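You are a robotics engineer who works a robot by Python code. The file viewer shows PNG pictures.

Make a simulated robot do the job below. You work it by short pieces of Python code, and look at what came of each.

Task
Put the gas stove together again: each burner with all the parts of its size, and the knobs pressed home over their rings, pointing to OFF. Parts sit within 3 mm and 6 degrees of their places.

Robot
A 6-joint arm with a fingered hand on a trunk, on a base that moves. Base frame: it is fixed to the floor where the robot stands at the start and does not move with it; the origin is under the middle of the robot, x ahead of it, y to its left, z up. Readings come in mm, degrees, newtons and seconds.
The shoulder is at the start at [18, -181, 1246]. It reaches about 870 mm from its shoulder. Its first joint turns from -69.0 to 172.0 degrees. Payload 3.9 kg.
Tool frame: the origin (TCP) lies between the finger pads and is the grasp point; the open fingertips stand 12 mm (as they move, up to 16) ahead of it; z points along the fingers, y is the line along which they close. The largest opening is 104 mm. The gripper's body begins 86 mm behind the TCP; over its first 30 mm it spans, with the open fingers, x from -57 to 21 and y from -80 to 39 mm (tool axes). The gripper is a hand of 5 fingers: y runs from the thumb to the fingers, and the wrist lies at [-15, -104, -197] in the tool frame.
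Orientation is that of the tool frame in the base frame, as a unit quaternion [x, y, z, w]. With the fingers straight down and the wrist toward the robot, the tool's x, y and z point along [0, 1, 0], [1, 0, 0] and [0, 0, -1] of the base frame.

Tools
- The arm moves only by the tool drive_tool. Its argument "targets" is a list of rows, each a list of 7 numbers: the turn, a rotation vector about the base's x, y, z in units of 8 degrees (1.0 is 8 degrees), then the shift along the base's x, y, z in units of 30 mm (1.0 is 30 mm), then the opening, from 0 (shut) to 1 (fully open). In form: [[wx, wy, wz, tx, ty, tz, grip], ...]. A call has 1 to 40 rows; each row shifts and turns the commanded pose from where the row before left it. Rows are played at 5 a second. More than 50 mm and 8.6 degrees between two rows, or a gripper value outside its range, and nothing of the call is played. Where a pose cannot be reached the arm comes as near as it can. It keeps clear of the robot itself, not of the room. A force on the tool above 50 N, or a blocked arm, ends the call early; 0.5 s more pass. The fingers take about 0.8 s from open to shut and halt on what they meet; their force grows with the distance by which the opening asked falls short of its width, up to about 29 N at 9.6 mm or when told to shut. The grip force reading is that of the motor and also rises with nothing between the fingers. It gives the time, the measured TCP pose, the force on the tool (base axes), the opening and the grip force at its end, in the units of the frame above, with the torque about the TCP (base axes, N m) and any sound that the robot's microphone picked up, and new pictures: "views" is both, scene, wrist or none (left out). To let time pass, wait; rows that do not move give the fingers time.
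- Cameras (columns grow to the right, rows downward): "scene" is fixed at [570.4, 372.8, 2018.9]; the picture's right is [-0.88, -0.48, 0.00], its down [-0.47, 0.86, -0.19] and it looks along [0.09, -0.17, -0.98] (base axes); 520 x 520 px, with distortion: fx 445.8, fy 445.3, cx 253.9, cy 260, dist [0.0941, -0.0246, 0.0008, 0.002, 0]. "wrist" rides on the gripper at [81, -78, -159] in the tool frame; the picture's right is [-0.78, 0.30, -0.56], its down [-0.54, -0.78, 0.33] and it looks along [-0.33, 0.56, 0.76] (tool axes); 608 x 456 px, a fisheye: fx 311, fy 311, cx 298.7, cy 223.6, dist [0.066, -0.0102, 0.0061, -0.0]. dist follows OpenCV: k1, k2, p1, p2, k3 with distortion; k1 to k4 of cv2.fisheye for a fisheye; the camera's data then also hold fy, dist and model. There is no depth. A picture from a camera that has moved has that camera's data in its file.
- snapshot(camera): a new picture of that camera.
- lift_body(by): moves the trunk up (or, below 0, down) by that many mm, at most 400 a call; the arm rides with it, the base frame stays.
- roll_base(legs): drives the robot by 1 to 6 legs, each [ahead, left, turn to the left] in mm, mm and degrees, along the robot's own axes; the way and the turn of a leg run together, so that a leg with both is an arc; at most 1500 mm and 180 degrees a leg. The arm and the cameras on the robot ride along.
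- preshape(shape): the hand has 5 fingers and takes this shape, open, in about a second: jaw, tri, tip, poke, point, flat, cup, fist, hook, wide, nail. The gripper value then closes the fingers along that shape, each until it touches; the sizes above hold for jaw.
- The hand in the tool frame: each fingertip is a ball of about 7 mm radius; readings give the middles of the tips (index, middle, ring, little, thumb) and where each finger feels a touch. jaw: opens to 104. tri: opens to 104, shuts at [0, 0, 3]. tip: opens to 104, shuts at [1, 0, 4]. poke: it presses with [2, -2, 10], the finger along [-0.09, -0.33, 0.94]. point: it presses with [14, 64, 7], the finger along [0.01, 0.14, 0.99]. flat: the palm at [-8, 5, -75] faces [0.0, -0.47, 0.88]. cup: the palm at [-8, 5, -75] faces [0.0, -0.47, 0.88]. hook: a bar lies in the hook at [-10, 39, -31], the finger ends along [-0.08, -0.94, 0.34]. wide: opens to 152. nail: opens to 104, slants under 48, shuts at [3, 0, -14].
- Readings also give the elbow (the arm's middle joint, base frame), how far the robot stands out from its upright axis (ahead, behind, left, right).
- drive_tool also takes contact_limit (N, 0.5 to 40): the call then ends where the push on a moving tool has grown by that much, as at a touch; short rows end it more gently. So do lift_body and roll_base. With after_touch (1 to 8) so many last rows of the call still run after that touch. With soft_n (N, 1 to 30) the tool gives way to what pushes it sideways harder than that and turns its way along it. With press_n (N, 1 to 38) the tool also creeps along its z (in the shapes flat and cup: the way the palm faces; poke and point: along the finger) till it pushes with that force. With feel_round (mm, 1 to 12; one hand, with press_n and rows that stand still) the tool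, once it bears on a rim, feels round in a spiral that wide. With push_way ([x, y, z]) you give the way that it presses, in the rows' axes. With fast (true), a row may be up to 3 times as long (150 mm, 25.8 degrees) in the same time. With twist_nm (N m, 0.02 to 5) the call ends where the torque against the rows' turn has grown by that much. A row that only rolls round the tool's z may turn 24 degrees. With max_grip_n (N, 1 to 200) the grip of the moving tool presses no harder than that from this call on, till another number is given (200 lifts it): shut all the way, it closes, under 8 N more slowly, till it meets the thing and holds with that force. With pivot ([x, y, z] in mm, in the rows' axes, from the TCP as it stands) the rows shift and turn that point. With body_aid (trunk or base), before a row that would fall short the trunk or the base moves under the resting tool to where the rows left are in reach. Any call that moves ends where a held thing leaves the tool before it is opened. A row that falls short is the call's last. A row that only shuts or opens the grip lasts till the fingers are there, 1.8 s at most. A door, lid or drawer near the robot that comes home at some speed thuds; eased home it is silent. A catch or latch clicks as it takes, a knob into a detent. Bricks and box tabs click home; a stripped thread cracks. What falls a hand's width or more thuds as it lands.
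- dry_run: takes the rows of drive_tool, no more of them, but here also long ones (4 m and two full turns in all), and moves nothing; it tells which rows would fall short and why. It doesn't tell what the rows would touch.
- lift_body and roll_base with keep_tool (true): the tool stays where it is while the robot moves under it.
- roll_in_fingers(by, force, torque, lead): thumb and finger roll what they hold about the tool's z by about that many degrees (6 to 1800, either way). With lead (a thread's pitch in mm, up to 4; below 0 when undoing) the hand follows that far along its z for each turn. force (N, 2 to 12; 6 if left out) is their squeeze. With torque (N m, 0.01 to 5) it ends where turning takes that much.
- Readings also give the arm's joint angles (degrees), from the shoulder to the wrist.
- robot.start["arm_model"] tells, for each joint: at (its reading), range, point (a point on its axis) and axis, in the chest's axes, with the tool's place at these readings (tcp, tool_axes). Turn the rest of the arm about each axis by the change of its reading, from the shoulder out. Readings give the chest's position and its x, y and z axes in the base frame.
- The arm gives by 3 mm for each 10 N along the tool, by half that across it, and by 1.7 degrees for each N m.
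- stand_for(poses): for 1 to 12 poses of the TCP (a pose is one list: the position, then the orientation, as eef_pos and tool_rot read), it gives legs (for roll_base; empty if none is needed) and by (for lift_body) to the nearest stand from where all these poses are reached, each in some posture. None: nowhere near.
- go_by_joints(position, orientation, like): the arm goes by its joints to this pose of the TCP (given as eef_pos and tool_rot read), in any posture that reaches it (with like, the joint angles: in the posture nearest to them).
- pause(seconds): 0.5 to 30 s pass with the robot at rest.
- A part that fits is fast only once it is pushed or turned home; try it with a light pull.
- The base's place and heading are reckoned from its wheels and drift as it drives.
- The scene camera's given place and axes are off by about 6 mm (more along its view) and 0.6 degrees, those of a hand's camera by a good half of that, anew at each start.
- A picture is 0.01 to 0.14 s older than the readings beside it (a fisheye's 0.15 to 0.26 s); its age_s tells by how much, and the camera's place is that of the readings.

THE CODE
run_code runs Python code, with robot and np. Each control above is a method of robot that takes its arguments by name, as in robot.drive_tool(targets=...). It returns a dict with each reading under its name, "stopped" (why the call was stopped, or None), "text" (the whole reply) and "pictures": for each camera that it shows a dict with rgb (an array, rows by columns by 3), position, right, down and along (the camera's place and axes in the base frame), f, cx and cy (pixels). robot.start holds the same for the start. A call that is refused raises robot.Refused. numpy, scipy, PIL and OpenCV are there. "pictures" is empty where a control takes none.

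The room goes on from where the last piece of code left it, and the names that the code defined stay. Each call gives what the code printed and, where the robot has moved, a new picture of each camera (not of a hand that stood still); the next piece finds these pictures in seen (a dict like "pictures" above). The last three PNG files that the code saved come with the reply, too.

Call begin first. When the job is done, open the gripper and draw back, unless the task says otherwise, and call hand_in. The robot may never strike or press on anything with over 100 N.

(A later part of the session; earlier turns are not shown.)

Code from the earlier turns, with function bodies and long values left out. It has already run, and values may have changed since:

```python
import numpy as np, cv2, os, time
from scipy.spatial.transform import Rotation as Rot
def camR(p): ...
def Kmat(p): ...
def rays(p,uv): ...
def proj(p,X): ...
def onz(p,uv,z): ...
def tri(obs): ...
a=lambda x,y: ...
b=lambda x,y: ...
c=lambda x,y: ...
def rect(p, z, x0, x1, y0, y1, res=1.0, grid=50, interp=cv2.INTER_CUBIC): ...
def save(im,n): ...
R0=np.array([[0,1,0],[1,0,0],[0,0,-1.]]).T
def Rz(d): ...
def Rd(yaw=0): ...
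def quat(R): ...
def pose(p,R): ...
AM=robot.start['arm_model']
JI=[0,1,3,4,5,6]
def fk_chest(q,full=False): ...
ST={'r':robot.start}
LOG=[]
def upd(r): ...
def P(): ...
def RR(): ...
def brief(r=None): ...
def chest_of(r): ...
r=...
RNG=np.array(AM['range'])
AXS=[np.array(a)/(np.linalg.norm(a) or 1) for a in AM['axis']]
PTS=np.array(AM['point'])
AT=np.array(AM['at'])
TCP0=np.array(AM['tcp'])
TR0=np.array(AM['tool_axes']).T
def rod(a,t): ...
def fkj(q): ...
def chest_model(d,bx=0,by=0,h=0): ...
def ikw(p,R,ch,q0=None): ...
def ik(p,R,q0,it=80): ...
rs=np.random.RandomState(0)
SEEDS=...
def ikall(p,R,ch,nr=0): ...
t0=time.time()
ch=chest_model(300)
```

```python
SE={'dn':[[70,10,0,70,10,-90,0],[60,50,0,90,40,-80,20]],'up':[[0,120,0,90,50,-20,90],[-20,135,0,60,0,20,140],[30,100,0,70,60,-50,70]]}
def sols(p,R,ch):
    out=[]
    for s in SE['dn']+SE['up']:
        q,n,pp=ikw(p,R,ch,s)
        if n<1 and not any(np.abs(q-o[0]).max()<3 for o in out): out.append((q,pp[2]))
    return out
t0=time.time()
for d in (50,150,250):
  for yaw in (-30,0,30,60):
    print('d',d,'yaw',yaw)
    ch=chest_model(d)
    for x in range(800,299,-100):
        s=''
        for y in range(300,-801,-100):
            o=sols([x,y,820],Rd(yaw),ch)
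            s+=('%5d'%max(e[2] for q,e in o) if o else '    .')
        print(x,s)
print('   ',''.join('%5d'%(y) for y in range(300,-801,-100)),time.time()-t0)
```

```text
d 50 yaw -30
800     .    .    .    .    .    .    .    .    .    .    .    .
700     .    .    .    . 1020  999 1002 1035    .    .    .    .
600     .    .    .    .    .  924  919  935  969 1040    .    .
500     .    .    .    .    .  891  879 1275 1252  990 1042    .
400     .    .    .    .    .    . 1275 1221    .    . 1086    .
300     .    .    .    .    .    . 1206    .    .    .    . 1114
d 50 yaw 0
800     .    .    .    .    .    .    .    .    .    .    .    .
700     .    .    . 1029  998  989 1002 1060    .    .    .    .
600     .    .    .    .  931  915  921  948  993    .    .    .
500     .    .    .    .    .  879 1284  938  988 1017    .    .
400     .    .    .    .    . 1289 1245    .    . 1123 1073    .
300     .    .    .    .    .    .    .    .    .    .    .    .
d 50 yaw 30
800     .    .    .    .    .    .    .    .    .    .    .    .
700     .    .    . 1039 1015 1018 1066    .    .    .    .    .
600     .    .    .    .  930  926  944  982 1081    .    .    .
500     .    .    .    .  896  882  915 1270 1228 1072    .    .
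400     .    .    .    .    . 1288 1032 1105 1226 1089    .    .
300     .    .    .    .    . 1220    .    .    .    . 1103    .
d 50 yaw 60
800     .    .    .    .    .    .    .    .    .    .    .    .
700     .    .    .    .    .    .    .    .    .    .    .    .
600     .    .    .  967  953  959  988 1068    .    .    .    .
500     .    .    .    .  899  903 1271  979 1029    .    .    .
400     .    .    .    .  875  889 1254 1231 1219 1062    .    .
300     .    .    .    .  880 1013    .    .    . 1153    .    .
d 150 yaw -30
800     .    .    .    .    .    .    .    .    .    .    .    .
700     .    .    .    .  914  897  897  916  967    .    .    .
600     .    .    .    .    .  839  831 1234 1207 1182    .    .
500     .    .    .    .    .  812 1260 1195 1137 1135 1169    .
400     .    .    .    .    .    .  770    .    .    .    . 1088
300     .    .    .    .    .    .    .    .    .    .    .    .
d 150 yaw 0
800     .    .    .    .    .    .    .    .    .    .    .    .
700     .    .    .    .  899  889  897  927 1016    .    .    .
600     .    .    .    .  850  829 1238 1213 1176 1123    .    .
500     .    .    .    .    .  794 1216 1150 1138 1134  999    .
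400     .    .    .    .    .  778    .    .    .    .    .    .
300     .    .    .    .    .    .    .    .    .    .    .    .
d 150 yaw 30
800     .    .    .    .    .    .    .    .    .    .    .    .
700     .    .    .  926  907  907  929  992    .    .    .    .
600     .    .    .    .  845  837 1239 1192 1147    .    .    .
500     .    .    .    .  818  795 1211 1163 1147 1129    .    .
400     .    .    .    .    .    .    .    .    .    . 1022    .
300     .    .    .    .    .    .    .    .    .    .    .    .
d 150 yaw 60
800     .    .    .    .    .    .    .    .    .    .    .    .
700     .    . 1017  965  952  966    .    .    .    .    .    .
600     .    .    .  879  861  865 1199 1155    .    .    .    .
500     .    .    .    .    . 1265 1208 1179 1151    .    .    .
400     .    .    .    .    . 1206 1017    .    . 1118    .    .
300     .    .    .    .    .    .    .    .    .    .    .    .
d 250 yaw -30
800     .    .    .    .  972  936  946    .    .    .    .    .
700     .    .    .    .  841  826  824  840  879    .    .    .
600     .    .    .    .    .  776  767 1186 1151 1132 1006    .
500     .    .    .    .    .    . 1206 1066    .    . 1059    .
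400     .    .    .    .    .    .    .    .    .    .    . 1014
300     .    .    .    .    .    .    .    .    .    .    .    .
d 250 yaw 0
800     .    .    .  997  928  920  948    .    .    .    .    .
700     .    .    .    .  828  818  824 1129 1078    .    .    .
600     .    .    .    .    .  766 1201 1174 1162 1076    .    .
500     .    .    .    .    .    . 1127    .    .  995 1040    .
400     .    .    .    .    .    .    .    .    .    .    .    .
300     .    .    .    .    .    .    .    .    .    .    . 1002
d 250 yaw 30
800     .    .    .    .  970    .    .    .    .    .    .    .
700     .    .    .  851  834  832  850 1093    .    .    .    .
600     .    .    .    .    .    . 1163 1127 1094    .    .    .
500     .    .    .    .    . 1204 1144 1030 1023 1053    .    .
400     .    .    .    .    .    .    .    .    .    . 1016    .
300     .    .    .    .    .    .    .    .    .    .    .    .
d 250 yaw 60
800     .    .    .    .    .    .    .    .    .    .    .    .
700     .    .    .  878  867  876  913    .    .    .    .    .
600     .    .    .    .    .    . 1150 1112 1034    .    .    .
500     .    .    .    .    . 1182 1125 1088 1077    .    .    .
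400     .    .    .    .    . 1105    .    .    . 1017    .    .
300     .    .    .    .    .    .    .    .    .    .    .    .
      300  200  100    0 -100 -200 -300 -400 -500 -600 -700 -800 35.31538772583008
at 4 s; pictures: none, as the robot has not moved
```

```python
UP=[[0,120,0,90,50,-20,90],[30,100,0,70,60,-50,70]]
def qual(q):
    pc,Rc,J,pp=fkj(q); sv=np.linalg.svd(J,compute_uv=False)[-1]
    m=np.minimum(q-RNG[:,0],RNG[:,1]-q)[JI].min()
    return m,sv
def upsol(p,R,ch):
    for s in UP:
        q,n,pp=ikw(p,R,ch,s)
        if n<1 and np.linalg.det(fkj(q)[2])*DET0>0 and q[1]>50: return q,pp
    return None,None
DET0=np.sign(np.linalg.det(fkj(np.array(ST['r']['joint angles']))[2]))
print(DET0,qual(np.array(ST['r']['joint angles'])))
for d,z,yaw in [(150,820,0),(150,820,30),(250,820,-20),(250,820,0),(250,820,20),(330,820,0),(330,820,-20),(250,920,0)]:
    print('d',d,'z',z,'yaw',yaw)
    ch=chest_model(d)
    for x in range(750,349,-50):
        s=''
        for y in range(-150,-751,-50):
            q,pp=upsol([x,y,z],Rd(yaw),ch)
            s+=('%3d/%-3d'%qual(q) if q is not None else '   .   ')
        print(x,s)
print('   ',''.join('%5d  '%(y) for y in range(-150,-751,-50)))
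```

```text
1.0 (np.float64(12.900000000000006), np.float64(47.13504686720997))
d 150 z 820 yaw 0
750    .      .      .      .      .      .      .      .      .      .      .      .      .   
700    .      .      .      .      .      .      .      .      .      .      .      .      .   
650    .      .      .      .      .      .      .      .      .      .      .      .      .   
600    .      .      .     2/27   8/21  13/18  13/8     .      .      .      .      .      .   
550    .      .     1/67  10/56  18/48  24/42  27/34  25/14    .      .      .      .      .   
500    .      .    10/74  19/62  21/52  25/44    .      .      .      .      .      .      .   
450    .     5/74   6/61    .      .      .      .      .      .      .      .      .      .   
400    .      .      .      .      .      .      .      .      .      .      .      .      .   
350    .      .      .      .      .      .      .      .      .      .      .      .      .   
d 150 z 820 yaw 30
750    .      .      .      .      .      .      .      .      .      .      .      .      .   
700    .      .      .      .      .      .      .      .      .      .      .      .      .   
650    .      .      .      .      .      .      .      .      .      .      .      .      .   
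600    .      .      .      .      .      .      .      .      .      .      .      .      .   
550    .      .      .      .      .      .      .      .      .      .      .      .      .   
500    .      .      .    24/26  26/16    .      .      .      .      .      .      .      .   
450    .    14/30    .      .      .      .      .      .      .      .      .      .      .   
400    .      .      .      .      .      .      .      .      .      .      .      .      .   
350    .      .      .      .      .      .      .      .      .      .      .      .      .   
d 250 z 820 yaw -20
750    .      .      .      .      .      .      .      .      .      .      .      .      .   
700    .      .      .      .      .      .      .      .      .      .      .      .      .   
650    .      .      .      .      .     0/33   3/26   4/20   4/26    .      .      .      .   
600    .      .      .      .     4/59  11/56  16/51  18/42  18/29  15/23   0/31    .      .   
550    .      .      .     4/77  16/79  23/75  29/63  36/53  37/46  34/37  27/23   0/25    .   
500    .      .     0/80   5/70   9/52  14/22    .      .      .      .      .    37/20    .   
450    .      .      .      .      .      .      .      .      .      .      .      .      .   
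400    .      .      .      .      .      .      .      .      .      .      .      .      .   
350    .      .      .      .      .      .      .      .      .      .      .      .      .   
d 250 z 820 yaw 0
750    .      .      .      .      .      .      .      .      .      .      .      .      .   
700    .      .      .      .      .      .      .      .      .      .      .      .      .   
650    .      .      .      .      .      .      .      .      .      .      .      .      .   
600    .      .      .     2/41   8/35  12/27  13/18  12/22   2/36    .      .      .      .   
550    .      .     3/63  13/62  21/62  26/57  33/45  35/35  32/26  20/25    .      .      .   
500    .      .     5/68   7/57  11/29    .      .      .      .      .    38/17    .      .   
450    .      .      .      .      .      .      .      .      .      .      .      .      .   
400    .      .      .      .      .      .      .      .      .      .      .      .      .   
350    .      .      .      .      .      .      .      .      .      .      .      .      .   
d 250 z 820 yaw 20
750    .      .      .      .      .      .      .      .      .      .      .      .      .   
700    .      .      .      .      .      .      .     0/25    .      .      .      .      .   
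650    .      .      .      .      .      .      .      .      .      .      .      .      .   
600    .      .      .      .      .      .      .      .      .      .      .      .      .   
550    .     0/33   7/34  12/25  16/16  20/17  22/22  12/29    .      .      .      .      .   
500    .     8/49   8/52  11/49  17/15    .      .      .      .    18/21    .      .      .   
450    .      .      .      .      .      .      .      .      .      .      .      .      .   
400    .      .      .      .      .      .      .      .      .      .      .      .      .   
350    .      .      .      .      .      .      .      .      .      .      .      .      .   
d 330 z 820 yaw 0
750    .      .      .      .      .      .      .      .      .      .      .      .      .   
700    .      .      .      .      .      .      .      .      .      .      .      .      .   
650    .      .      .      .      .      .     0/44   1/49    .      .      .      .      .   
600    .      .      .      .     2/25   8/29  12/32  14/34  15/38   1/39    .      .      .   
550    .      .      .     7/45  18/50  25/47  32/39  36/34  33/32  28/31   8/31    .      .   
500    .      .     3/55   6/49  11/22    .      .      .      .      .    41/19   8/22    .   
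450    .      .      .      .      .      .      .      .      .      .      .      .      .   
400    .      .      .      .      .      .      .      .      .      .      .      .    41/8  
350    .      .      .      .      .      .      .      .      .      .      .      .      .   
d 330 z 820 yaw -20
750    .      .      .      .      .      .      .      .      .      .      .      .      .   
700    .      .      .      .      .      .      .      .      .      .      .      .      .   
650    .      .      .      .      .      .     1/34   4/34   6/35   6/36    .      .      .   
600    .      .      .      .     0/49   8/52  14/51  17/46  18/40  17/34  14/31    .      .   
550    .      .      .     0/59  12/65  21/62  27/53  35/44  38/41  35/39  28/32  16/25    .   
500    .      .      .     4/61   7/46  13/14    .      .      .      .      .    39/24   7/15 
450    .      .      .      .      .      .      .      .      .      .      .      .    44/15 
400    .      .      .      .      .      .      .      .      .      .      .      .      .   
350    .      .      .      .      .      .      .      .      .      .      .      .      .   
d 250 z 920 yaw 0
750    .      .      .      .      .      .      .      .      .      .      .      .      .   
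700    .      .      .      .      .      .      .      .      .      .      .      .      .   
650    .      .      .      .      .      .      .      .      .      .      .      .      .   
600    .      .      .      .      .     0/30   5/36   8/42   5/45    .      .      .      .   
550    .      .      .      .     8/37  16/41  21/40  23/38  22/36  17/36    .      .      .   
500    .      .      .    10/50  15/46  21/28    .      .      .    40/25  27/28    .      .   
450    .      .      .     2/30    .      .      .      .      .      .      .    31/20    .   
400    .      .      .      .      .      .      .      .      .      .      .      .    12/10 
350    .      .      .      .      .      .      .      .      .      .      .      .      .   
     -150   -200   -250   -300   -350   -400   -450   -500   -550   -600   -650   -700   -750
at 4 s; pictures: none, as the robot has not moved
```

```python
DN=[[70,10,0,70,10,-90,0],[60,50,0,70,40,-80,0]]
def dnsol(p,R,ch,seeds=DN):
    for s in seeds:
        q,n,pp=ikw(p,R,ch,s)
        if n<1 and q[5]<-20 and q[1]<80: return q,pp
    return None,None
for d,z,yaw in [(0,820,0),(100,820,-30),(100,820,0),(100,820,30),(100,920,0),(200,820,-30),(200,820,0)]:
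    print('d',d,'z',z,'yaw',yaw)
    ch=chest_model(d)
    for x in range(800,399,-50):
        s=''
        for y in range(0,-751,-75):
            q,pp=dnsol([x,y,z],Rd(yaw),ch)
            s+=('%3d/%-2d/%-4d'%(*qual(q),pp[2][2]) if q is not None else '     .     ')
        print(x,s)
print('   ',''.join('%7d    '%(y) for y in range(0,-751,-75)))
q,pp=dnsol([620,-300,820],Rd(0),chest_model(100)); print(q,pp,np.linalg.det(fkj(q)[2]))
```

```text
3/120/984  12/131/970  22/136/965  32/128/972  41/108/991  48/79/1021 29/25/1087     .          .          .     
550      .          .      10/137/949  22/139/942  34/139/948  45/128/968  51/102/996  55/72/1031     .          .          .     
500      .          .       8/129/937  22/129/926  36/126/935  46/122/961  52/108/993  56/85/1023 51/53/1056     .          .     
450      .          .       4/117/933  22/114/917  31/108/931  36/102/970  44/92/1015 56/78/1047 62/64/1061 20/1 /1118     .     
400      .          .       1/103/938  22/99/914  23/90/938  27/77/1003 36/58/1074 47/48/1114 57/53/1109 51/42/1091     .     
d 100 z 820 yaw -30
800      .          .          .          .          .          .          .          .          .          .          .     
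750      .          .      11/42/1020 18/49/1009 25/41/1018     .          .          .          .          .          .     
700      .       2/83/969   9/96/950  17/101/942  25/97/944  33/84/959  38/57/992      .          .          .          .     
650      .          .       6/125/913  15/130/903  25/128/903  35/117/913  41/99/935  48/69/972      .          .          .     
600      .          .       3/143/889  14/143/875  26/139/873  29/130/883  34/116/904  41/95/933  49/63/976      .          .     
550      .          .          .      12/130/855  22/125/850  25/116/863  31/106/890  38/95/921  45/79/952  42/44/1000     .     
500      .          .          .      10/113/841  18/104/833  22/91/854  31/79/899  41/70/944  49/66/969  52/58/983      .     
450      .          .          .       7/96/833  15/83/821  20/64/862  25/38/964      .          .      64/36/1035 46/35/1014
400      .          .          .       3/80/833   9/64/816  10/30/919      .          .          .          .      62/25/1063
d 100 z 820 yaw 0
800      .          .          .          .          .          .          .          .          .          .          .     
750   2/9 /1067  8/51/1011 15/62/996  22/59/997  29/41/1019     .          .          .          .          .          .     
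700      .       5/102/949  13/109/937  22/108/935  31/97/944  39/76/968  31/35/1022     .          .          .          .     
650      .       2/130/915  12/139/901  22/138/896  33/128/903  37/109/921  42/84/952  38/41/1009     .          .          .     
600      .          .       9/138/876  22/136/868  28/131/874  33/120/894  38/101/923  42/76/958  30/23/1032     .          .     
550      .          .       6/121/859  22/116/847  25/110/855  31/103/883  39/93/919  44/80/950  45/59/981      .          .     
500      .          .       2/103/851  18/95/830  23/86/845  29/76/895  38/64/954  50/58/988  52/57/994  43/33/1017     .     
450      .          .          .      15/76/819  15/62/850  19/37/964      .          .          .      55/39/1029     .     
400      .          .          .       5/59/812   5/35/891      .          .          .          .          .          .     
d 100 z 820 yaw 30
800      .          .          .          .          .          .          .          .          .          .          .     
750      .      13/23/1047 20/26/1041     .          .          .          .          .          .          .          .     
700   4/83/975  11/93/958  20/93/953  28/84/960  36/64/984  24/15/1051     .          .          .          .          .     
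650   0/118/933   9/128/917  19/128/910  28/119/913  30/102/929  32/78/958  36/37/1016     .          .          .          .     
600      .       6/138/890  18/138/879  23/134/881  26/120/897  29/100/924  31/75/959  34/27/1027     .          .          .     
550      .       3/119/873  17/116/856  19/112/857  25/108/880  31/98/913  34/83/945  33/61/978      .          .          .     
500      .          .      12/94/839  17/89/842  28/85/880  36/75/932  43/67/971  40/62/987  32/41/1008     .          .     
450      .          .       9/75/827  15/68/836  18/58/913  26/33/1024     .      53/32/1070 42/44/1026     .          .     
400      .          .       6/59/821   5/48/846      .          .          .          .          .      32/24/1042     .     
d 100 z 920 yaw 0
800      .          .          .          .          .          .          .          .          .          .          .     
750   1/44/1070  7/67/1039 15/76/1026 22/73/1027 30/59/1043 22/20/1097     .          .          .          .          .     
700      .       4/110/985  13/116/973  22/114/972  29/103/980  32/84/1002 39/52/1045     .          .          .          .     
650      .       1/133/952  11/143/939  19/140/934  20/127/940  24/109/958  29/87/987  36/54/1036     .          .          .     
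600      .          .       8/130/914  12/124/906  14/117/911  19/107/930  25/94/958  30/76/992  36/40/1052     .          .     
550      .          .       5/109/897   6/100/883   9/91/890  17/84/918  26/76/955  32/69/985  33/58/1014     .          .     
500      .          .       1/90/888   0/77/865   6/64/878  23/53/941  32/35/1019 44/29/1055 43/42/1038 35/38/1046     .     
450      .          .          .          .       8/38/891      .          .          .          .      48/24/1082     .     
400      .          .          .          .          .          .          .          .          .          .      35/17/1081
d 200 z 820 yaw -30
800      .          .          .      15/20/997      .          .          .          .          .          .          .     
750      .       2/72/929   9/86/909  17/90/902  25/85/906  32/71/923  29/38/966      .          .          .          .     
700      .          .       7/119/865  16/124/856  24/120/857  27/108/868  32/88/892  41/56/936      .          .          .     
650      .          .       3/139/835  14/147/825  16/138/823  19/125/832  24/108/851  31/87/882  41/53/933      .          .     
600      .          .       0/130/816  11/132/801  10/123/796  12/111/806  18/100/828  25/89/856  33/73/891  35/34/958      .     
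550      .          .          .       7/111/783   4/99/775   7/84/788  15/73/824  26/65/862  33/62/888  38/54/915      .     
500      .          .          .       3/93/770      .       4/54/786  24/31/880      .          .      46/34/943  43/31/952 
450      .          .          .       1/76/763      .       6/15/859      .          .          .          .      52/20/975 
400      .          .          .       0/62/762      .          .          .          .          .          .          .     
d 200 z 820 yaw 0
800      .       9/24/994  15/41/971  22/36/975      .          .          .          .          .          .          .     
750      .       6/91/906  14/98/895  22/96/894  31/84/906  38/61/934      .          .          .          .          .     
700      .       3/123/865  12/131/853  22/129/850  24/117/857  27/99/876  33/73/909  26/21/989      .          .          .     
650      .          .      10/140/824  15/136/818  17/126/823  21/112/840  26/94/867  31/69/907      .          .          .     
600      .          .       7/119/803   8/112/792  11/104/798  17/97/820  24/88/850  29/76/881  33/53/924      .          .     
550      .          .       3/99/790   2/88/772   7/77/780  18/69/820  30/60/869  36/55/900  35/55/913  34/27/964      .     
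500      .          .          .          .       6/51/777  18/29/889      .          .          .      38/37/946      .     
450      .          .          .          .       2/22/830      .          .          .          .          .          .     
400      .          .          .          .          .          .          .          .          .          .          .     
          0        -75       -150       -225       -300       -375       -450       -525       -600       -675       -750    
[ 39.4   11.4    0.    88.95  11.57 -84.21  -0.09] [[  42.97 -110.8  1143.19]
 [  42.94 -180.5  1143.47]
 [ 241.28 -246.76  885.22]
 [ 339.39 -252.88  910.45]
 [ 515.59 -314.96 1017.17]
 [ 548.71 -314.97  973.3 ]] -920211929654644.6
at 4 s; pictures: none, as the robot has not moved
```

```python
r=upd(robot.lift_body(by=100)); brief()
ch=chest_of(ST['r']); print(ch)
for p in ([660,-330,1000],[640,-400,1030],[680,-350,1050]):
    q,pp=dnsol(p,Rd(0),ch); print(p,q,None if q is None else qual(q),None if q is None else pp[2])
```

```text
t 6.3 p [476.3, -321.7, 1133.8] e [0.3 0.  0. ] F [0.5, 0.3, 0.5] gap 103.5 gf 0.0  
(array([ -11.7,   -3.9, 1194.9]), array([[ 1.  , -0.  ,  0.07],
       [ 0.  ,  1.  , -0.  ],
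       [-0.07,  0.  ,  1.  ]]))
[660, -330, 1000] [ 58.27  13.45   0.    74.5   12.82 -92.35  -3.57] (np.float64(22.64771241221196), np.float64(110.33987637417576)) [ 306.6  -257.82 1030.43]
[640, -400, 1030] [ 60.68  22.89   0.    73.8   21.52 -94.84  -6.25] (np.float64(20.16146124136499), np.float64(98.20873573814866)) [ 298.98 -309.55 1051.56]
[680, -350, 1050] [ 68.56  14.45   0.    63.83  12.76 -92.28  -6.36] (np.float64(22.71662871026672), np.float64(91.20135593002904)) [ 329.93 -263.45 1083.5 ]
at 6 s; pictures: scene, wrist
```

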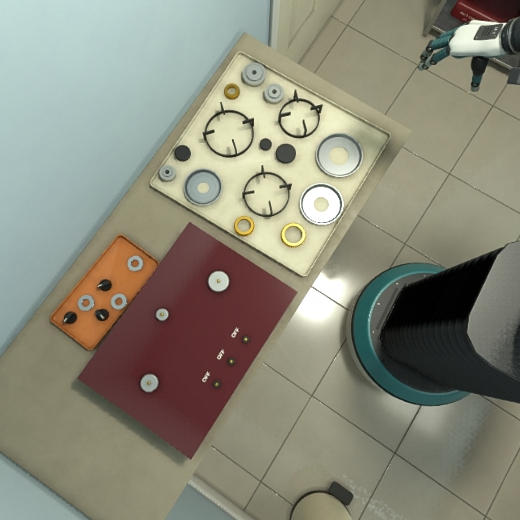

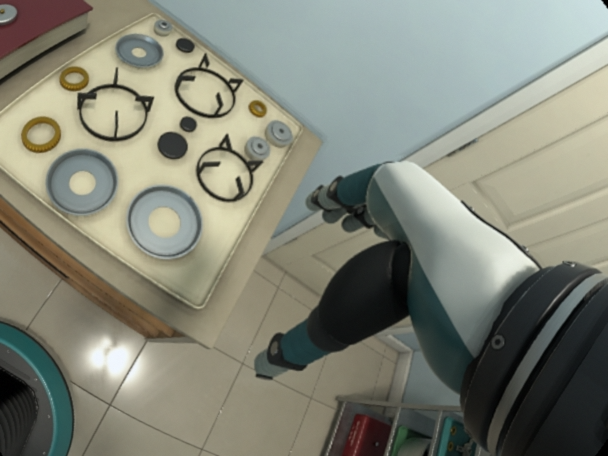

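```python
try:
    r=upd(robot.go_by_joints(position=[660,-350,1050],orientation=quat(Rd(0)),like=[66,15,0,68,13,-93,-5])); print(r['text'])
except robot.Refused as e: print(e)
```

```text
time_s: 12.4
eef_pos: [661.6, -351.3, 1051.0]
tool_rot: [0.708, 0.706, 0.001, 0.0]
wrist_force: [-0.3, -0.6, -0.3]
moment: [0.01, 0.02, 0.01]
finger_gap: 103.5
grasp_force: 0.0
shape: jaw
fingertips: [[6.7, 58.0, 3.2], [-11.0, 59.3, 4.9], [-27.8, 58.7, -0.3], [-43.1, 57.3, -19.2], [0.2, -58.3, 1.6]]
joint angles: [64.7, 15.4, 0.0, 73.1, 14.1, -97.2, -4.4]
elbow: [320.3, -268.7, 1062.7]
trunk travel left (down, up): [-300.0, 157.0]
robot x, y, heading: [-0.9, -0.7, -0.1]
stands out: [736.0, 284.0, 284.0, 413.0]
chest position: [-8.8, -2.9, 1192.6]
chest axes: [[0.9976, 0.0002, -0.0698], [0.0, 1.0, 0.0028], [0.0698, -0.0028, 0.9976]]
at 12 s; pictures: scene, wrist
```

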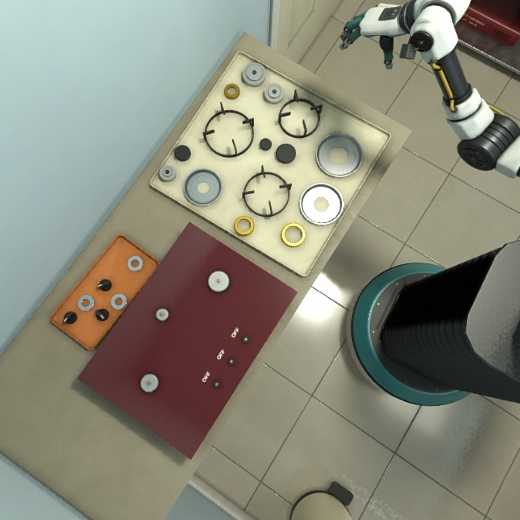

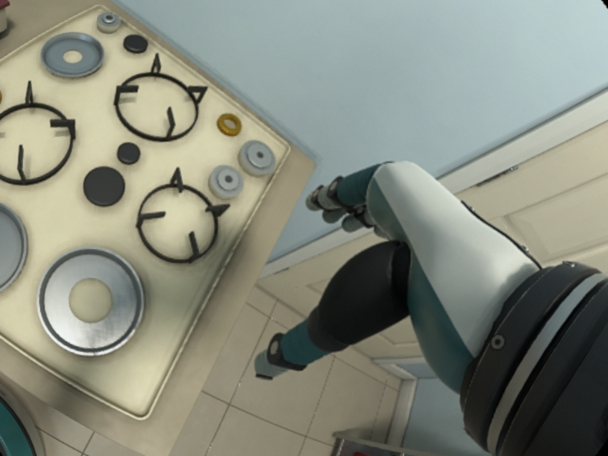

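```python
G={'g':1.0}
def base(): return np.array(ST['r']['robot x, y, heading'],float)
def goto_base(bx,by,h,turn_first=False):
    x,y,h0=base(); legs=[]
    dh=h-h0
    hh=h if turn_first else h0
    d=Rz(-hh)[:2,:2]@np.array([bx-x,by-y])
    tr=[[float(d[0]),float(d[1]),0.]] if np.hypot(*d)>3 else []
    ro=[[0.,0.,float(dh)]] if abs(dh)>0.7 else []
    legs=ro+tr if turn_first else tr+ro
    if not legs: return
    r=upd(robot.roll_base(legs=legs)); print('base',base(),end=' '); brief(); return r
def mkrows(dp,dr,g,step=40,astep=7):
    n=int(max(1,np.ceil(np.linalg.norm(dp)/step),np.ceil(np.linalg.norm(dr)/astep)))
    return [[*(float(v) for v in dr/n/8),*(float(v) for v in dp/n/30),float(g)] for i in range(n)]
def check(p,R,p0=None,R0_=None,q0=None,n=None,ch=None):
    ch=ch or chest_of(ST['r']); q=np.array(ST['r']['joint angles']) if q0 is None else q0
    p0=P() if p0 is None else p0; Ra=RR() if R0_ is None else R0_
    dr=Rot.from_matrix(R@Ra.T).as_rotvec(); n=n or int(np.linalg.norm(p-p0)/40+np.degrees(np.linalg.norm(dr))/10)+1
    mm=99;ss=999;ez=9999
    for i in range(1,n+1):
        q,e,pp=ikw(p0+(p-p0)*i/n,Rot.from_rotvec(dr*i/n).as_matrix()@Ra,ch,q)
        if e>1: return False,(i,n,e),q
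        m,s=qual(q); mm=min(mm,m); ss=min(ss,s); ez=min(ez,pp[2][2])
    return (mm>1.5 and ss>15 and ez>865),(round(mm),round(ss),round(ez)),q
def move(p=None,R=None,g=None,step=40,astep=7,fix=0,chk=True,quiet=False,**kw):
    p=P() if p is None else np.array(p,float); R=RR() if R is None else R
    if g is not None: G['g']=g
    if chk:
        ok,info,q=check(p,R)
        if not ok: raise RuntimeError('path not ok %s %s'%(info,q))
    for k in range(fix+1):
        dp=p-P(); dr=np.degrees(Rot.from_matrix(R@RR().T).as_rotvec())
        if k and np.linalg.norm(dp)<0.4 and np.linalg.norm(dr)<0.25: break
        rows=mkrows(dp,dr,G['g'],step,astep)
        while rows:
            r=upd(robot.drive_tool(targets=rows[:40],**kw)); rows=rows[40:]
            if r['stopped']: break
        if r['stopped']: break
    if not quiet or r['stopped']: brief()
    return r
def rel(dp=(0,0,0),dr=(0,0,0),g=None,step=40,astep=7,hold=0,quiet=False,**kw):
    if g is not None: G['g']=g
    rows=mkrows(np.array(dp,float),np.array(dr,float),G['g'],step,astep)+[[0,0,0,0,0,0,float(G['g'])]]*hold
    r=upd(robot.drive_tool(targets=rows,**kw))
    if not quiet or r['stopped']: brief()
    return r
PICS=[]
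def snap(cam='wrist',tag=''):
    r=robot.snapshot(camera=cam); p=dict(r['pictures'][cam]); 
    if 'eef_pos' in r: upd(r)
    p['tcp']=P(); p['R']=RR(); p['base']=base(); p['tag']=tag; p['cam']=cam; p['id']=len(PICS); p['q']=np.array(ST['r']['joint angles']); PICS.append(p); return p
r=robot.snapshot(camera='wrist'); print(r['text'], r.keys())
goto_base(80,-60,35)
```

```text
taken dict_keys(['stopped', 'text', 'taken', 'pictures'])
base [ 83.7 -55.9  35.6] t 15.5 p [823.1, 41.5, 1049.6] e [ 0.1 -0.1 35.6] F [0.1, -0.4, -1.1] gap 103.5 gf 0.0
at 16 s; pictures: scene, wrist
```

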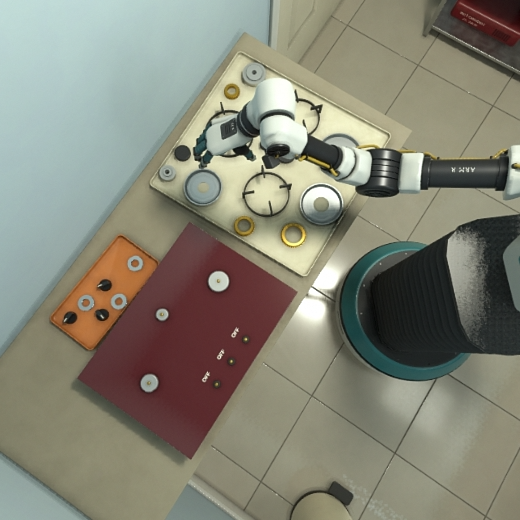

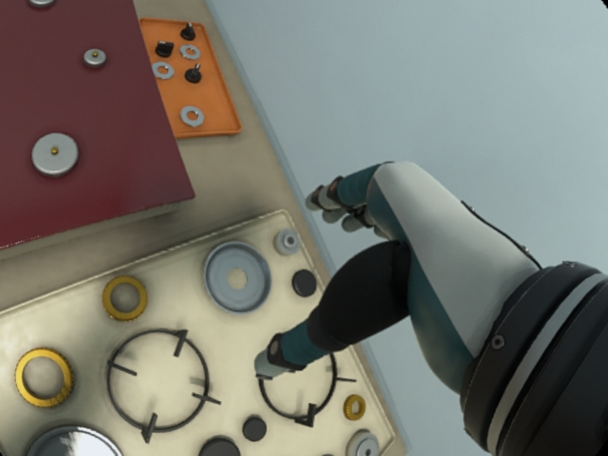

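```python
poses=[([760,-60,950],35),([780,-150,900],10),([720,-230,900],-5),([680,-130,890],35),([720,-20,880],70),([820,20,880],60),([850,-60,880],25),([800,100,900],20),([720,80,900],45)]
q=None;p0=None;Ra=None
for p,y in poses:
    ok,info,q=check(np.array(p,float),Rd(y),p0,Ra,q); print(p,y,ok,info,q.round(0)); p0=np.array(p,float);Ra=Rd(y)
```

```text
[760, -60, 950] 35 True (17, 92, 969) [ 33.  34.   0. 102.  34. -93.   7.]
[780, -150, 900] 10 True (24, 81, 968) [ 21.  43.   0. 101.  26. -83.  31.]
[720, -230, 900] -5 False (4, 5, np.float64(7.783701972834661)) [-21.  90.   0. 115.  40. -57.  83.]
[680, -130, 890] 35 False (1, 7, np.float64(31.57527652883603)) [-21.  89.   0. 118.  40. -58.  82.]
[720, -20, 880] 70 False (5, 7, np.float64(13.115488871650456)) [-45. 125.   0. 104.  35.   2.  70.]
[820, 20, 880] 60 False (4, 4, np.float64(7.416937583967918)) [-66. 147.   0.  69.  52.  26.  78.]
[850, -60, 880] 25 False (5, 6, np.float64(3.4761445410413194)) [-61. 147.   0.  79.  91.   4.  60.]
[800, 100, 900] 20 False (1, 5, np.float64(4.716571806202269)) [-61. 144.   0.  77.  35.  -0. 119.]
[720, 80, 900] 45 False (1, 5, np.float64(68.10696606574231)) [-53. 147.   0.  91.  11.  -8. 146.]
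at 16 s; pictures: none, as the robot has not moved
```

```python
def posq(p,R,ch=None):
    ch=ch or chest_of(ST['r'])
    q,pp=dnsol(np.array(p,float),R,ch,[[50,20,0,80,20,-85,0]])
    if q is None: return None
    m,s=qual(q); return round(m),round(s),round(pp[2][2]),round(q[1])
for yaw in (5,35,65):
  print(yaw)
  for x in range(900,649,-50):
    print(x,' '.join('%-19s'%str(posq([x,y,890],Rd(yaw)) or '.').replace(' ','') for y in range(250,-251,-100)))
```

```text
5
900 .                   .                   (23,31,1090,10)     (43,71,1031,20)     (44,77,1017,32)     (47,66,1028,43)    
850 .                   (23,35,1087,0)      (32,91,1010,9)      (36,107,980,20)     (37,99,980,35)      (44,73,1011,51)    
800 .                   (20,89,1016,-3)     (29,122,968,6)      (29,123,947,20)     (32,94,963,39)      (48,46,1048,64)    
750 (9,65,1050,-14)     (16,118,979,-7)     (26,140,939,3)      (23,117,923,19)     (30,73,962,43)      .                  
700 (4,96,1011,-19)     (11,137,955,-12)    (21,136,918,-2)     (18,101,903,17)     (25,48,979,50)      .                  
650 .                   (4,144,941,-19)     (15,124,904,-8)     (14,87,885,12)      (14,17,1031,61)     .                  
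35
900 .                   .                   .                   (42,52,1056,25)     (44,53,1049,36)     (39,34,1074,46)    
850 .                   (28,41,1080,5)      (38,85,1016,15)     (38,94,995,27)      (40,82,1004,41)     (46,61,1037,55)    
800 (15,15,1118,-6)     (25,95,1010,2)      (34,119,971,14)     (33,111,962,29)     (41,81,995,48)      (55,40,1084,71)    
750 (14,82,1030,-9)     (22,126,971,-1)     (28,134,940,12)     (29,103,942,30)     (38,57,1020,58)     .                  
700 (9,112,994,-14)     (17,146,945,-6)     (22,122,915,8)      (27,85,928,31)      .                   .                  
650 (3,131,973,-20)     (11,136,929,-12)    (18,106,897,3)      (20,67,916,31)      .                   .                  
65
900 .                   .                   .                   .                   .                   .                  
850 .                   .                   (38,42,1072,19)     (32,59,1043,30)     (31,52,1048,41)     (30,29,1081,50)    
800 .                   (31,66,1044,8)      (30,91,1001,19)     (29,90,994,33)      (33,73,1017,49)     (38,52,1060,62)    
750 (19,61,1055,-4)     (28,106,990,5)      (25,117,962,19)     (29,97,971,37)      (42,63,1032,59)     .                  
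700 (15,102,1005,-8)    (24,134,956,2)      (21,119,934,18)     (31,85,963,41)      (36,23,1124,79)     .                  
650 (10,128,975,-13)    (19,133,932,-3)     (17,102,911,15)     (25,66,968,46)      .                   .
at 16 s; pictures: none, as the robot has not moved
```

```python
poses=[([800,-20,960],35),([850,-130,900],10),([870,-110,885],50),([760,-30,885],65),([700,60,885],35),([740,130,890],70),([780,90,890],5),([860,50,885],30)]
q=None;p0=None;Ra=None;allok=True
for p,y in poses:
    ok,info,q=check(np.array(p,float),Rd(y),p0,Ra,q); print(p,y,ok,info,q.round(0)); p0=np.array(p,float);Ra=Rd(y); allok&=ok
if allok:
    for p,y in poses:
        move(p,Rd(y)); robot.pause(seconds=0.5); snap(tag='cal')
    def sheet(ps,nc=2,sc=1):
        ims=[p['rgb'] if isinstance(p,dict) else p for p in ps]
        while len(ims)%nc: ims.append(ims[0]*0)
        im=np.vstack([np.hstack(ims[i:i+nc]) for i in range(0,len(ims),nc)])
        return cv2.resize(im,None,fx=sc,fy=sc,interpolation=cv2.INTER_CUBIC) if sc!=1 else im
    save(sheet(PICS[0:4],2,1.3),'a.png'); save(sheet(PICS[4:8],2,1.3),'b.png')
```

```text
[800, -20, 960] 35 True (19, 109, 987) [ 45.  25.   0.  88.  24. -92.  -0.]
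[850, -130, 900] 10 True (25, 100, 982) [ 39.  33.   0.  78.  19. -79.  17.]
[870, -110, 885] 50 True (38, 62, 989) [ 52.  35.   0.  56.  44. -77. -33.]
[760, -30, 885] 65 True (28, 75, 968) [ 35.  32.   0.  89.  49. -87. -26.]
[700, 60, 885] 35 True (24, 109, 916) [ 32.   6.   0. 101.   6. -91.   2.]
[740, 130, 890] 70 True (24, 112, 923) [ 49.   8.   0.  75.  28. -89. -31.]
[780, 90, 890] 5 True (24, 118, 962) [ 47.   1.   0.  72. -17. -82.  28.]
[860, 50, 885] 30 True (27, 79, 975) [ 57.  14.   0.  54.  10. -70.  -3.]
t 16.6 p [800.8, -22.8, 962.0] e [ 0.3 -0.3 35. ] F [-0.1, 0.8, 0.1] gap 103.5 gf 0.1  {"joints allow a turn about the tool's z of": [120.0, -70.0]}
t 19.1 p [849.9, -127.4, 899.5] e [-0.2  0.3 10. ] F [0.1, 0.4, 0.5] gap 103.5 gf 0.1  {"joints allow a turn about the tool's z of": [90.0, -70.0]}
t 21.4 p [869.7, -111.0, 883.5] e [ 0.2  0.2 50. ] F [0.2, 0.0, 0.4] gap 103.5 gf 0.0  {"joints allow a turn about the tool's z of": [110.0, -20.0]}
t 23.2 p [758.5, -28.4, 884.9] e [-0.2 -0.2 64.8] F [0.9, -0.4, 0.4] gap 103.5 gf 0.1  {"joints allow a turn about the tool's z of": [150.0, -60.0]}
t 25.3 p [702.2, 59.1, 885.7] e [ 0.3 -0.3 35.1] F [0.3, 0.1, -0.5] gap 103.5 gf 0.0  {"joints allow a turn about the tool's z of": [100.0, -90.0]}
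t 27.2 p [739.7, 130.4, 888.7] e [-0.2  0.3 70.3] F [0.8, -0.9, 1.5] gap 103.5 gf 0.0  {"joints allow a turn about the tool's z of": [130.0, -50.0]}
t 30.1 p [779.5, 89.1, 891.1] e [-0.2  0.   4.8] F [0.3, -0.7, 0.4] gap 103.5 gf 0.0  {"joints allow a turn about the tool's z of": [60.0, -100.0]}
t 31.8 p [860.0, 52.3, 883.8] e [ 0.   0.  30.2] F [0.3, 0.0, -0.4] gap 103.5 gf 0.0  {"joints allow a turn about the tool's z of": [60.0, -30.0]}
at 32 s; pictures: scene, wrist, a.png, b.png
```

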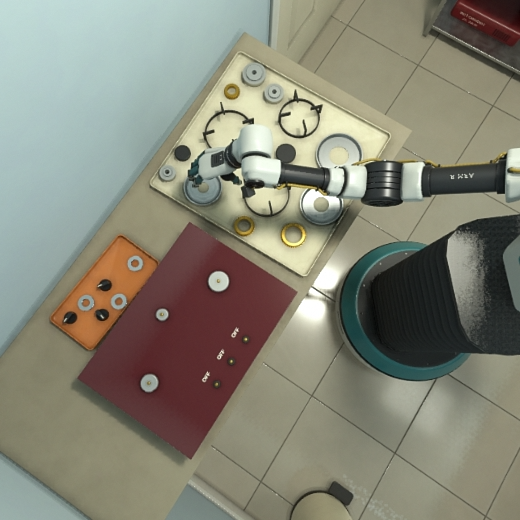

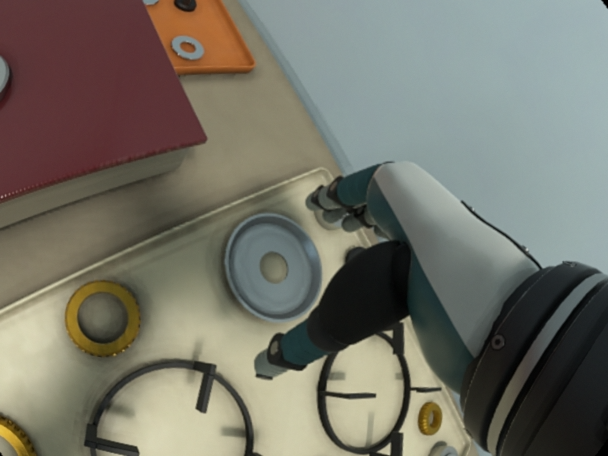

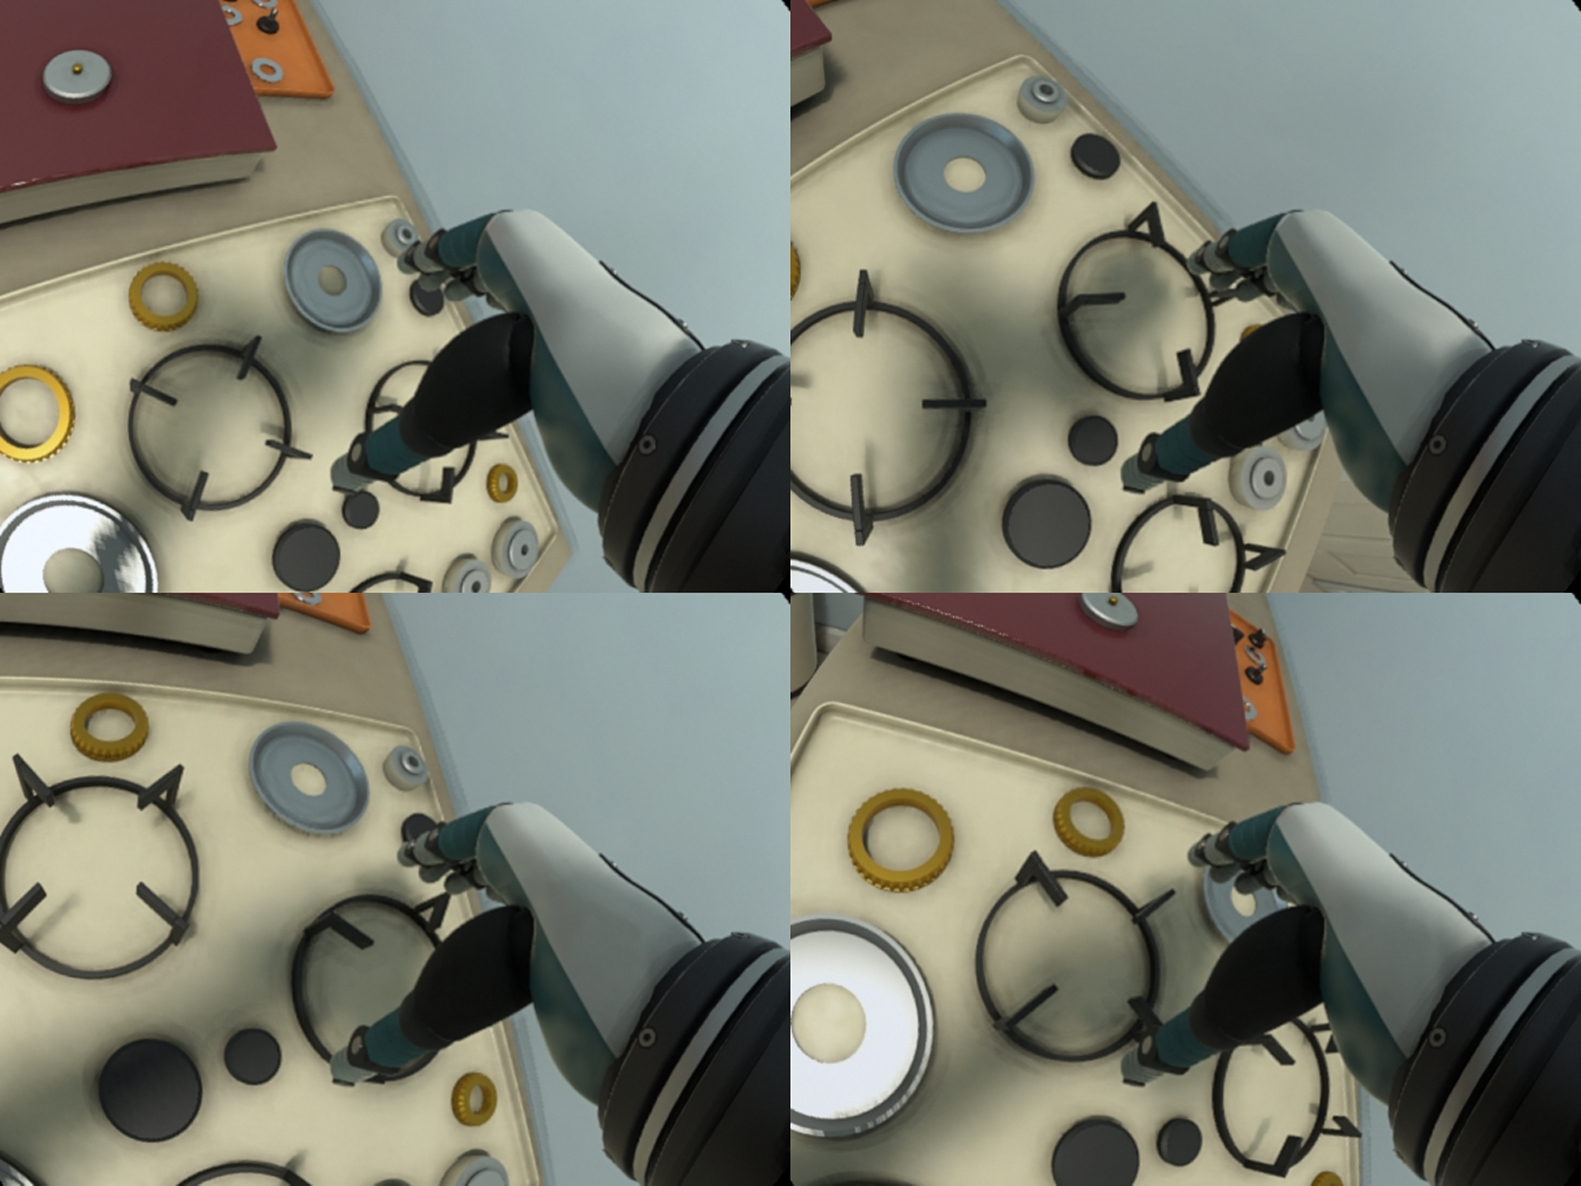

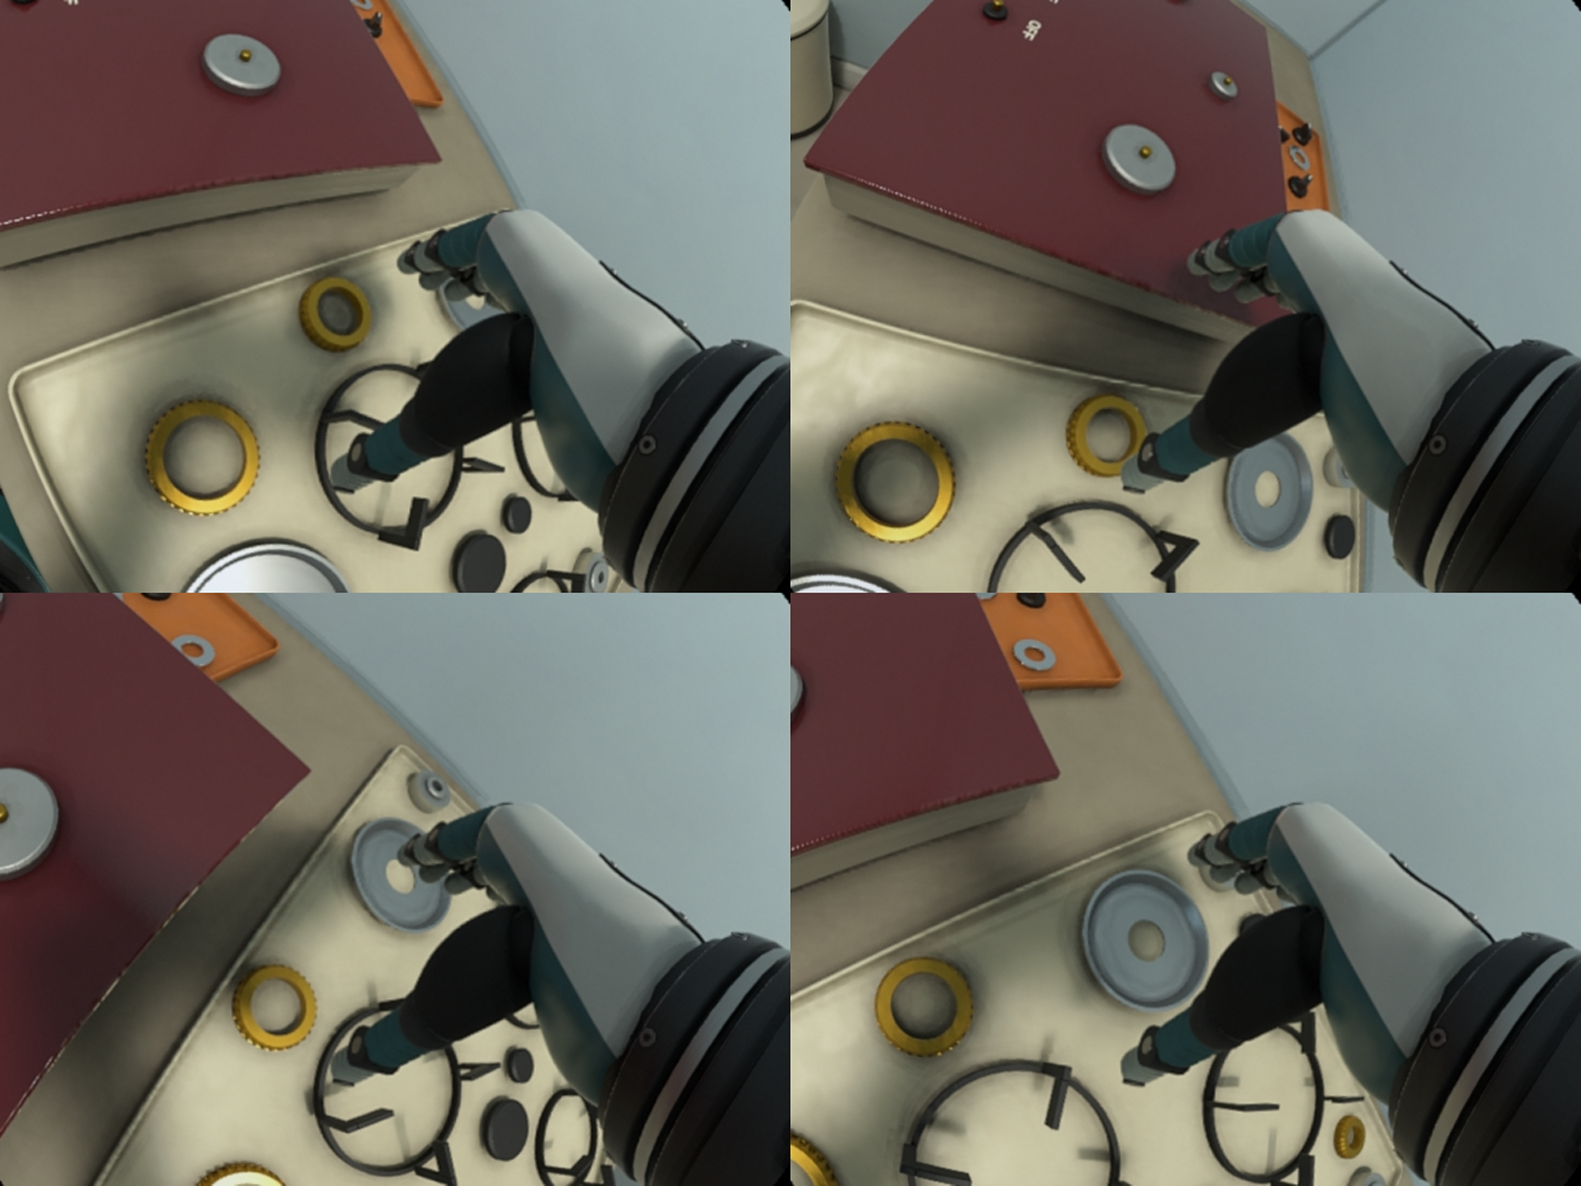

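```python
def look(p,X,size=100,px=400):
    X=np.array(X,float); o=np.array(p['position']); d=X-o; D=np.linalg.norm(d); d/=D
    r=np.cross(d,[0,0,1]); r/=np.linalg.norm(r); dn=np.cross(d,r)
    g=(np.arange(px)-px/2+.5)*size/px; U,V=np.meshgrid(g,g)
    Pw=X+U.reshape(-1,1)*r+V.reshape(-1,1)*dn
    uv=proj(p,Pw).reshape(px,px,2).astype(np.float32)
    return cv2.remap(np.ascontiguousarray(p['rgb']),uv[...,0],uv[...,1],cv2.INTER_CUBIC)
for p in PICS: print(p['R'].T@(p['position']-p['tcp']), Rot.from_matrix(p['R'].T@camR(p)).as_rotvec(degrees=True),p['age_s'])
save(sheet([look(PICS[2],[916,45,785],140),look(PICS[1],[916,45,785],140),look(PICS[5],[916,45,785],140),look(PICS[7],[916,45,785],140),
 look(PICS[1],[1028,55,790],70),look(PICS[2],[1028,55,790],70),look(PICS[1],[1020,-16,785],70),look(PICS[1],[872,-307,790],90),
 look(PICS[2],[755,88,785],90),look(PICS[4],[755,88,785],90),look(PICS[3],[621,45,785],90),look(PICS[5],[753,-160,785],90)],4),'a.png')
save(sheet([look(PICS[2],[745,-25,795],180,530),look(PICS[3],[745,-25,795],180,530),look(PICS[7],[745,-25,795],180,530),look(PICS[1],[930,-135,795],200,530),look(PICS[5],[735,270,850],100,530),look(PICS[4],[735,270,850],100,530)],3),'b.png')
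```

```text
[  83.39  -78.77 -156.37] [-38.6   38.36 143.54] 0.258
[  82.12  -77.35 -158.56] [-38.41  38.46 143.73] 0.251
[  82.19  -77.39 -157.8 ] [-38.73  38.46 143.59] 0.243
[  80.23  -78.75 -158.9 ] [-38.52  38.48 143.51] 0.25
[  80.87  -79.51 -158.09] [-38.6   38.38 143.59] 0.241
[  82.41  -79.1  -159.31] [-38.93  38.57 143.71] 0.249
[  82.61  -79.97 -158.72] [-38.6   38.75 143.51] 0.226
[  81.53  -78.23 -158.9 ] [-38.77  38.58 143.56] 0.25
at 32 s; pictures: a.png, b.png
```

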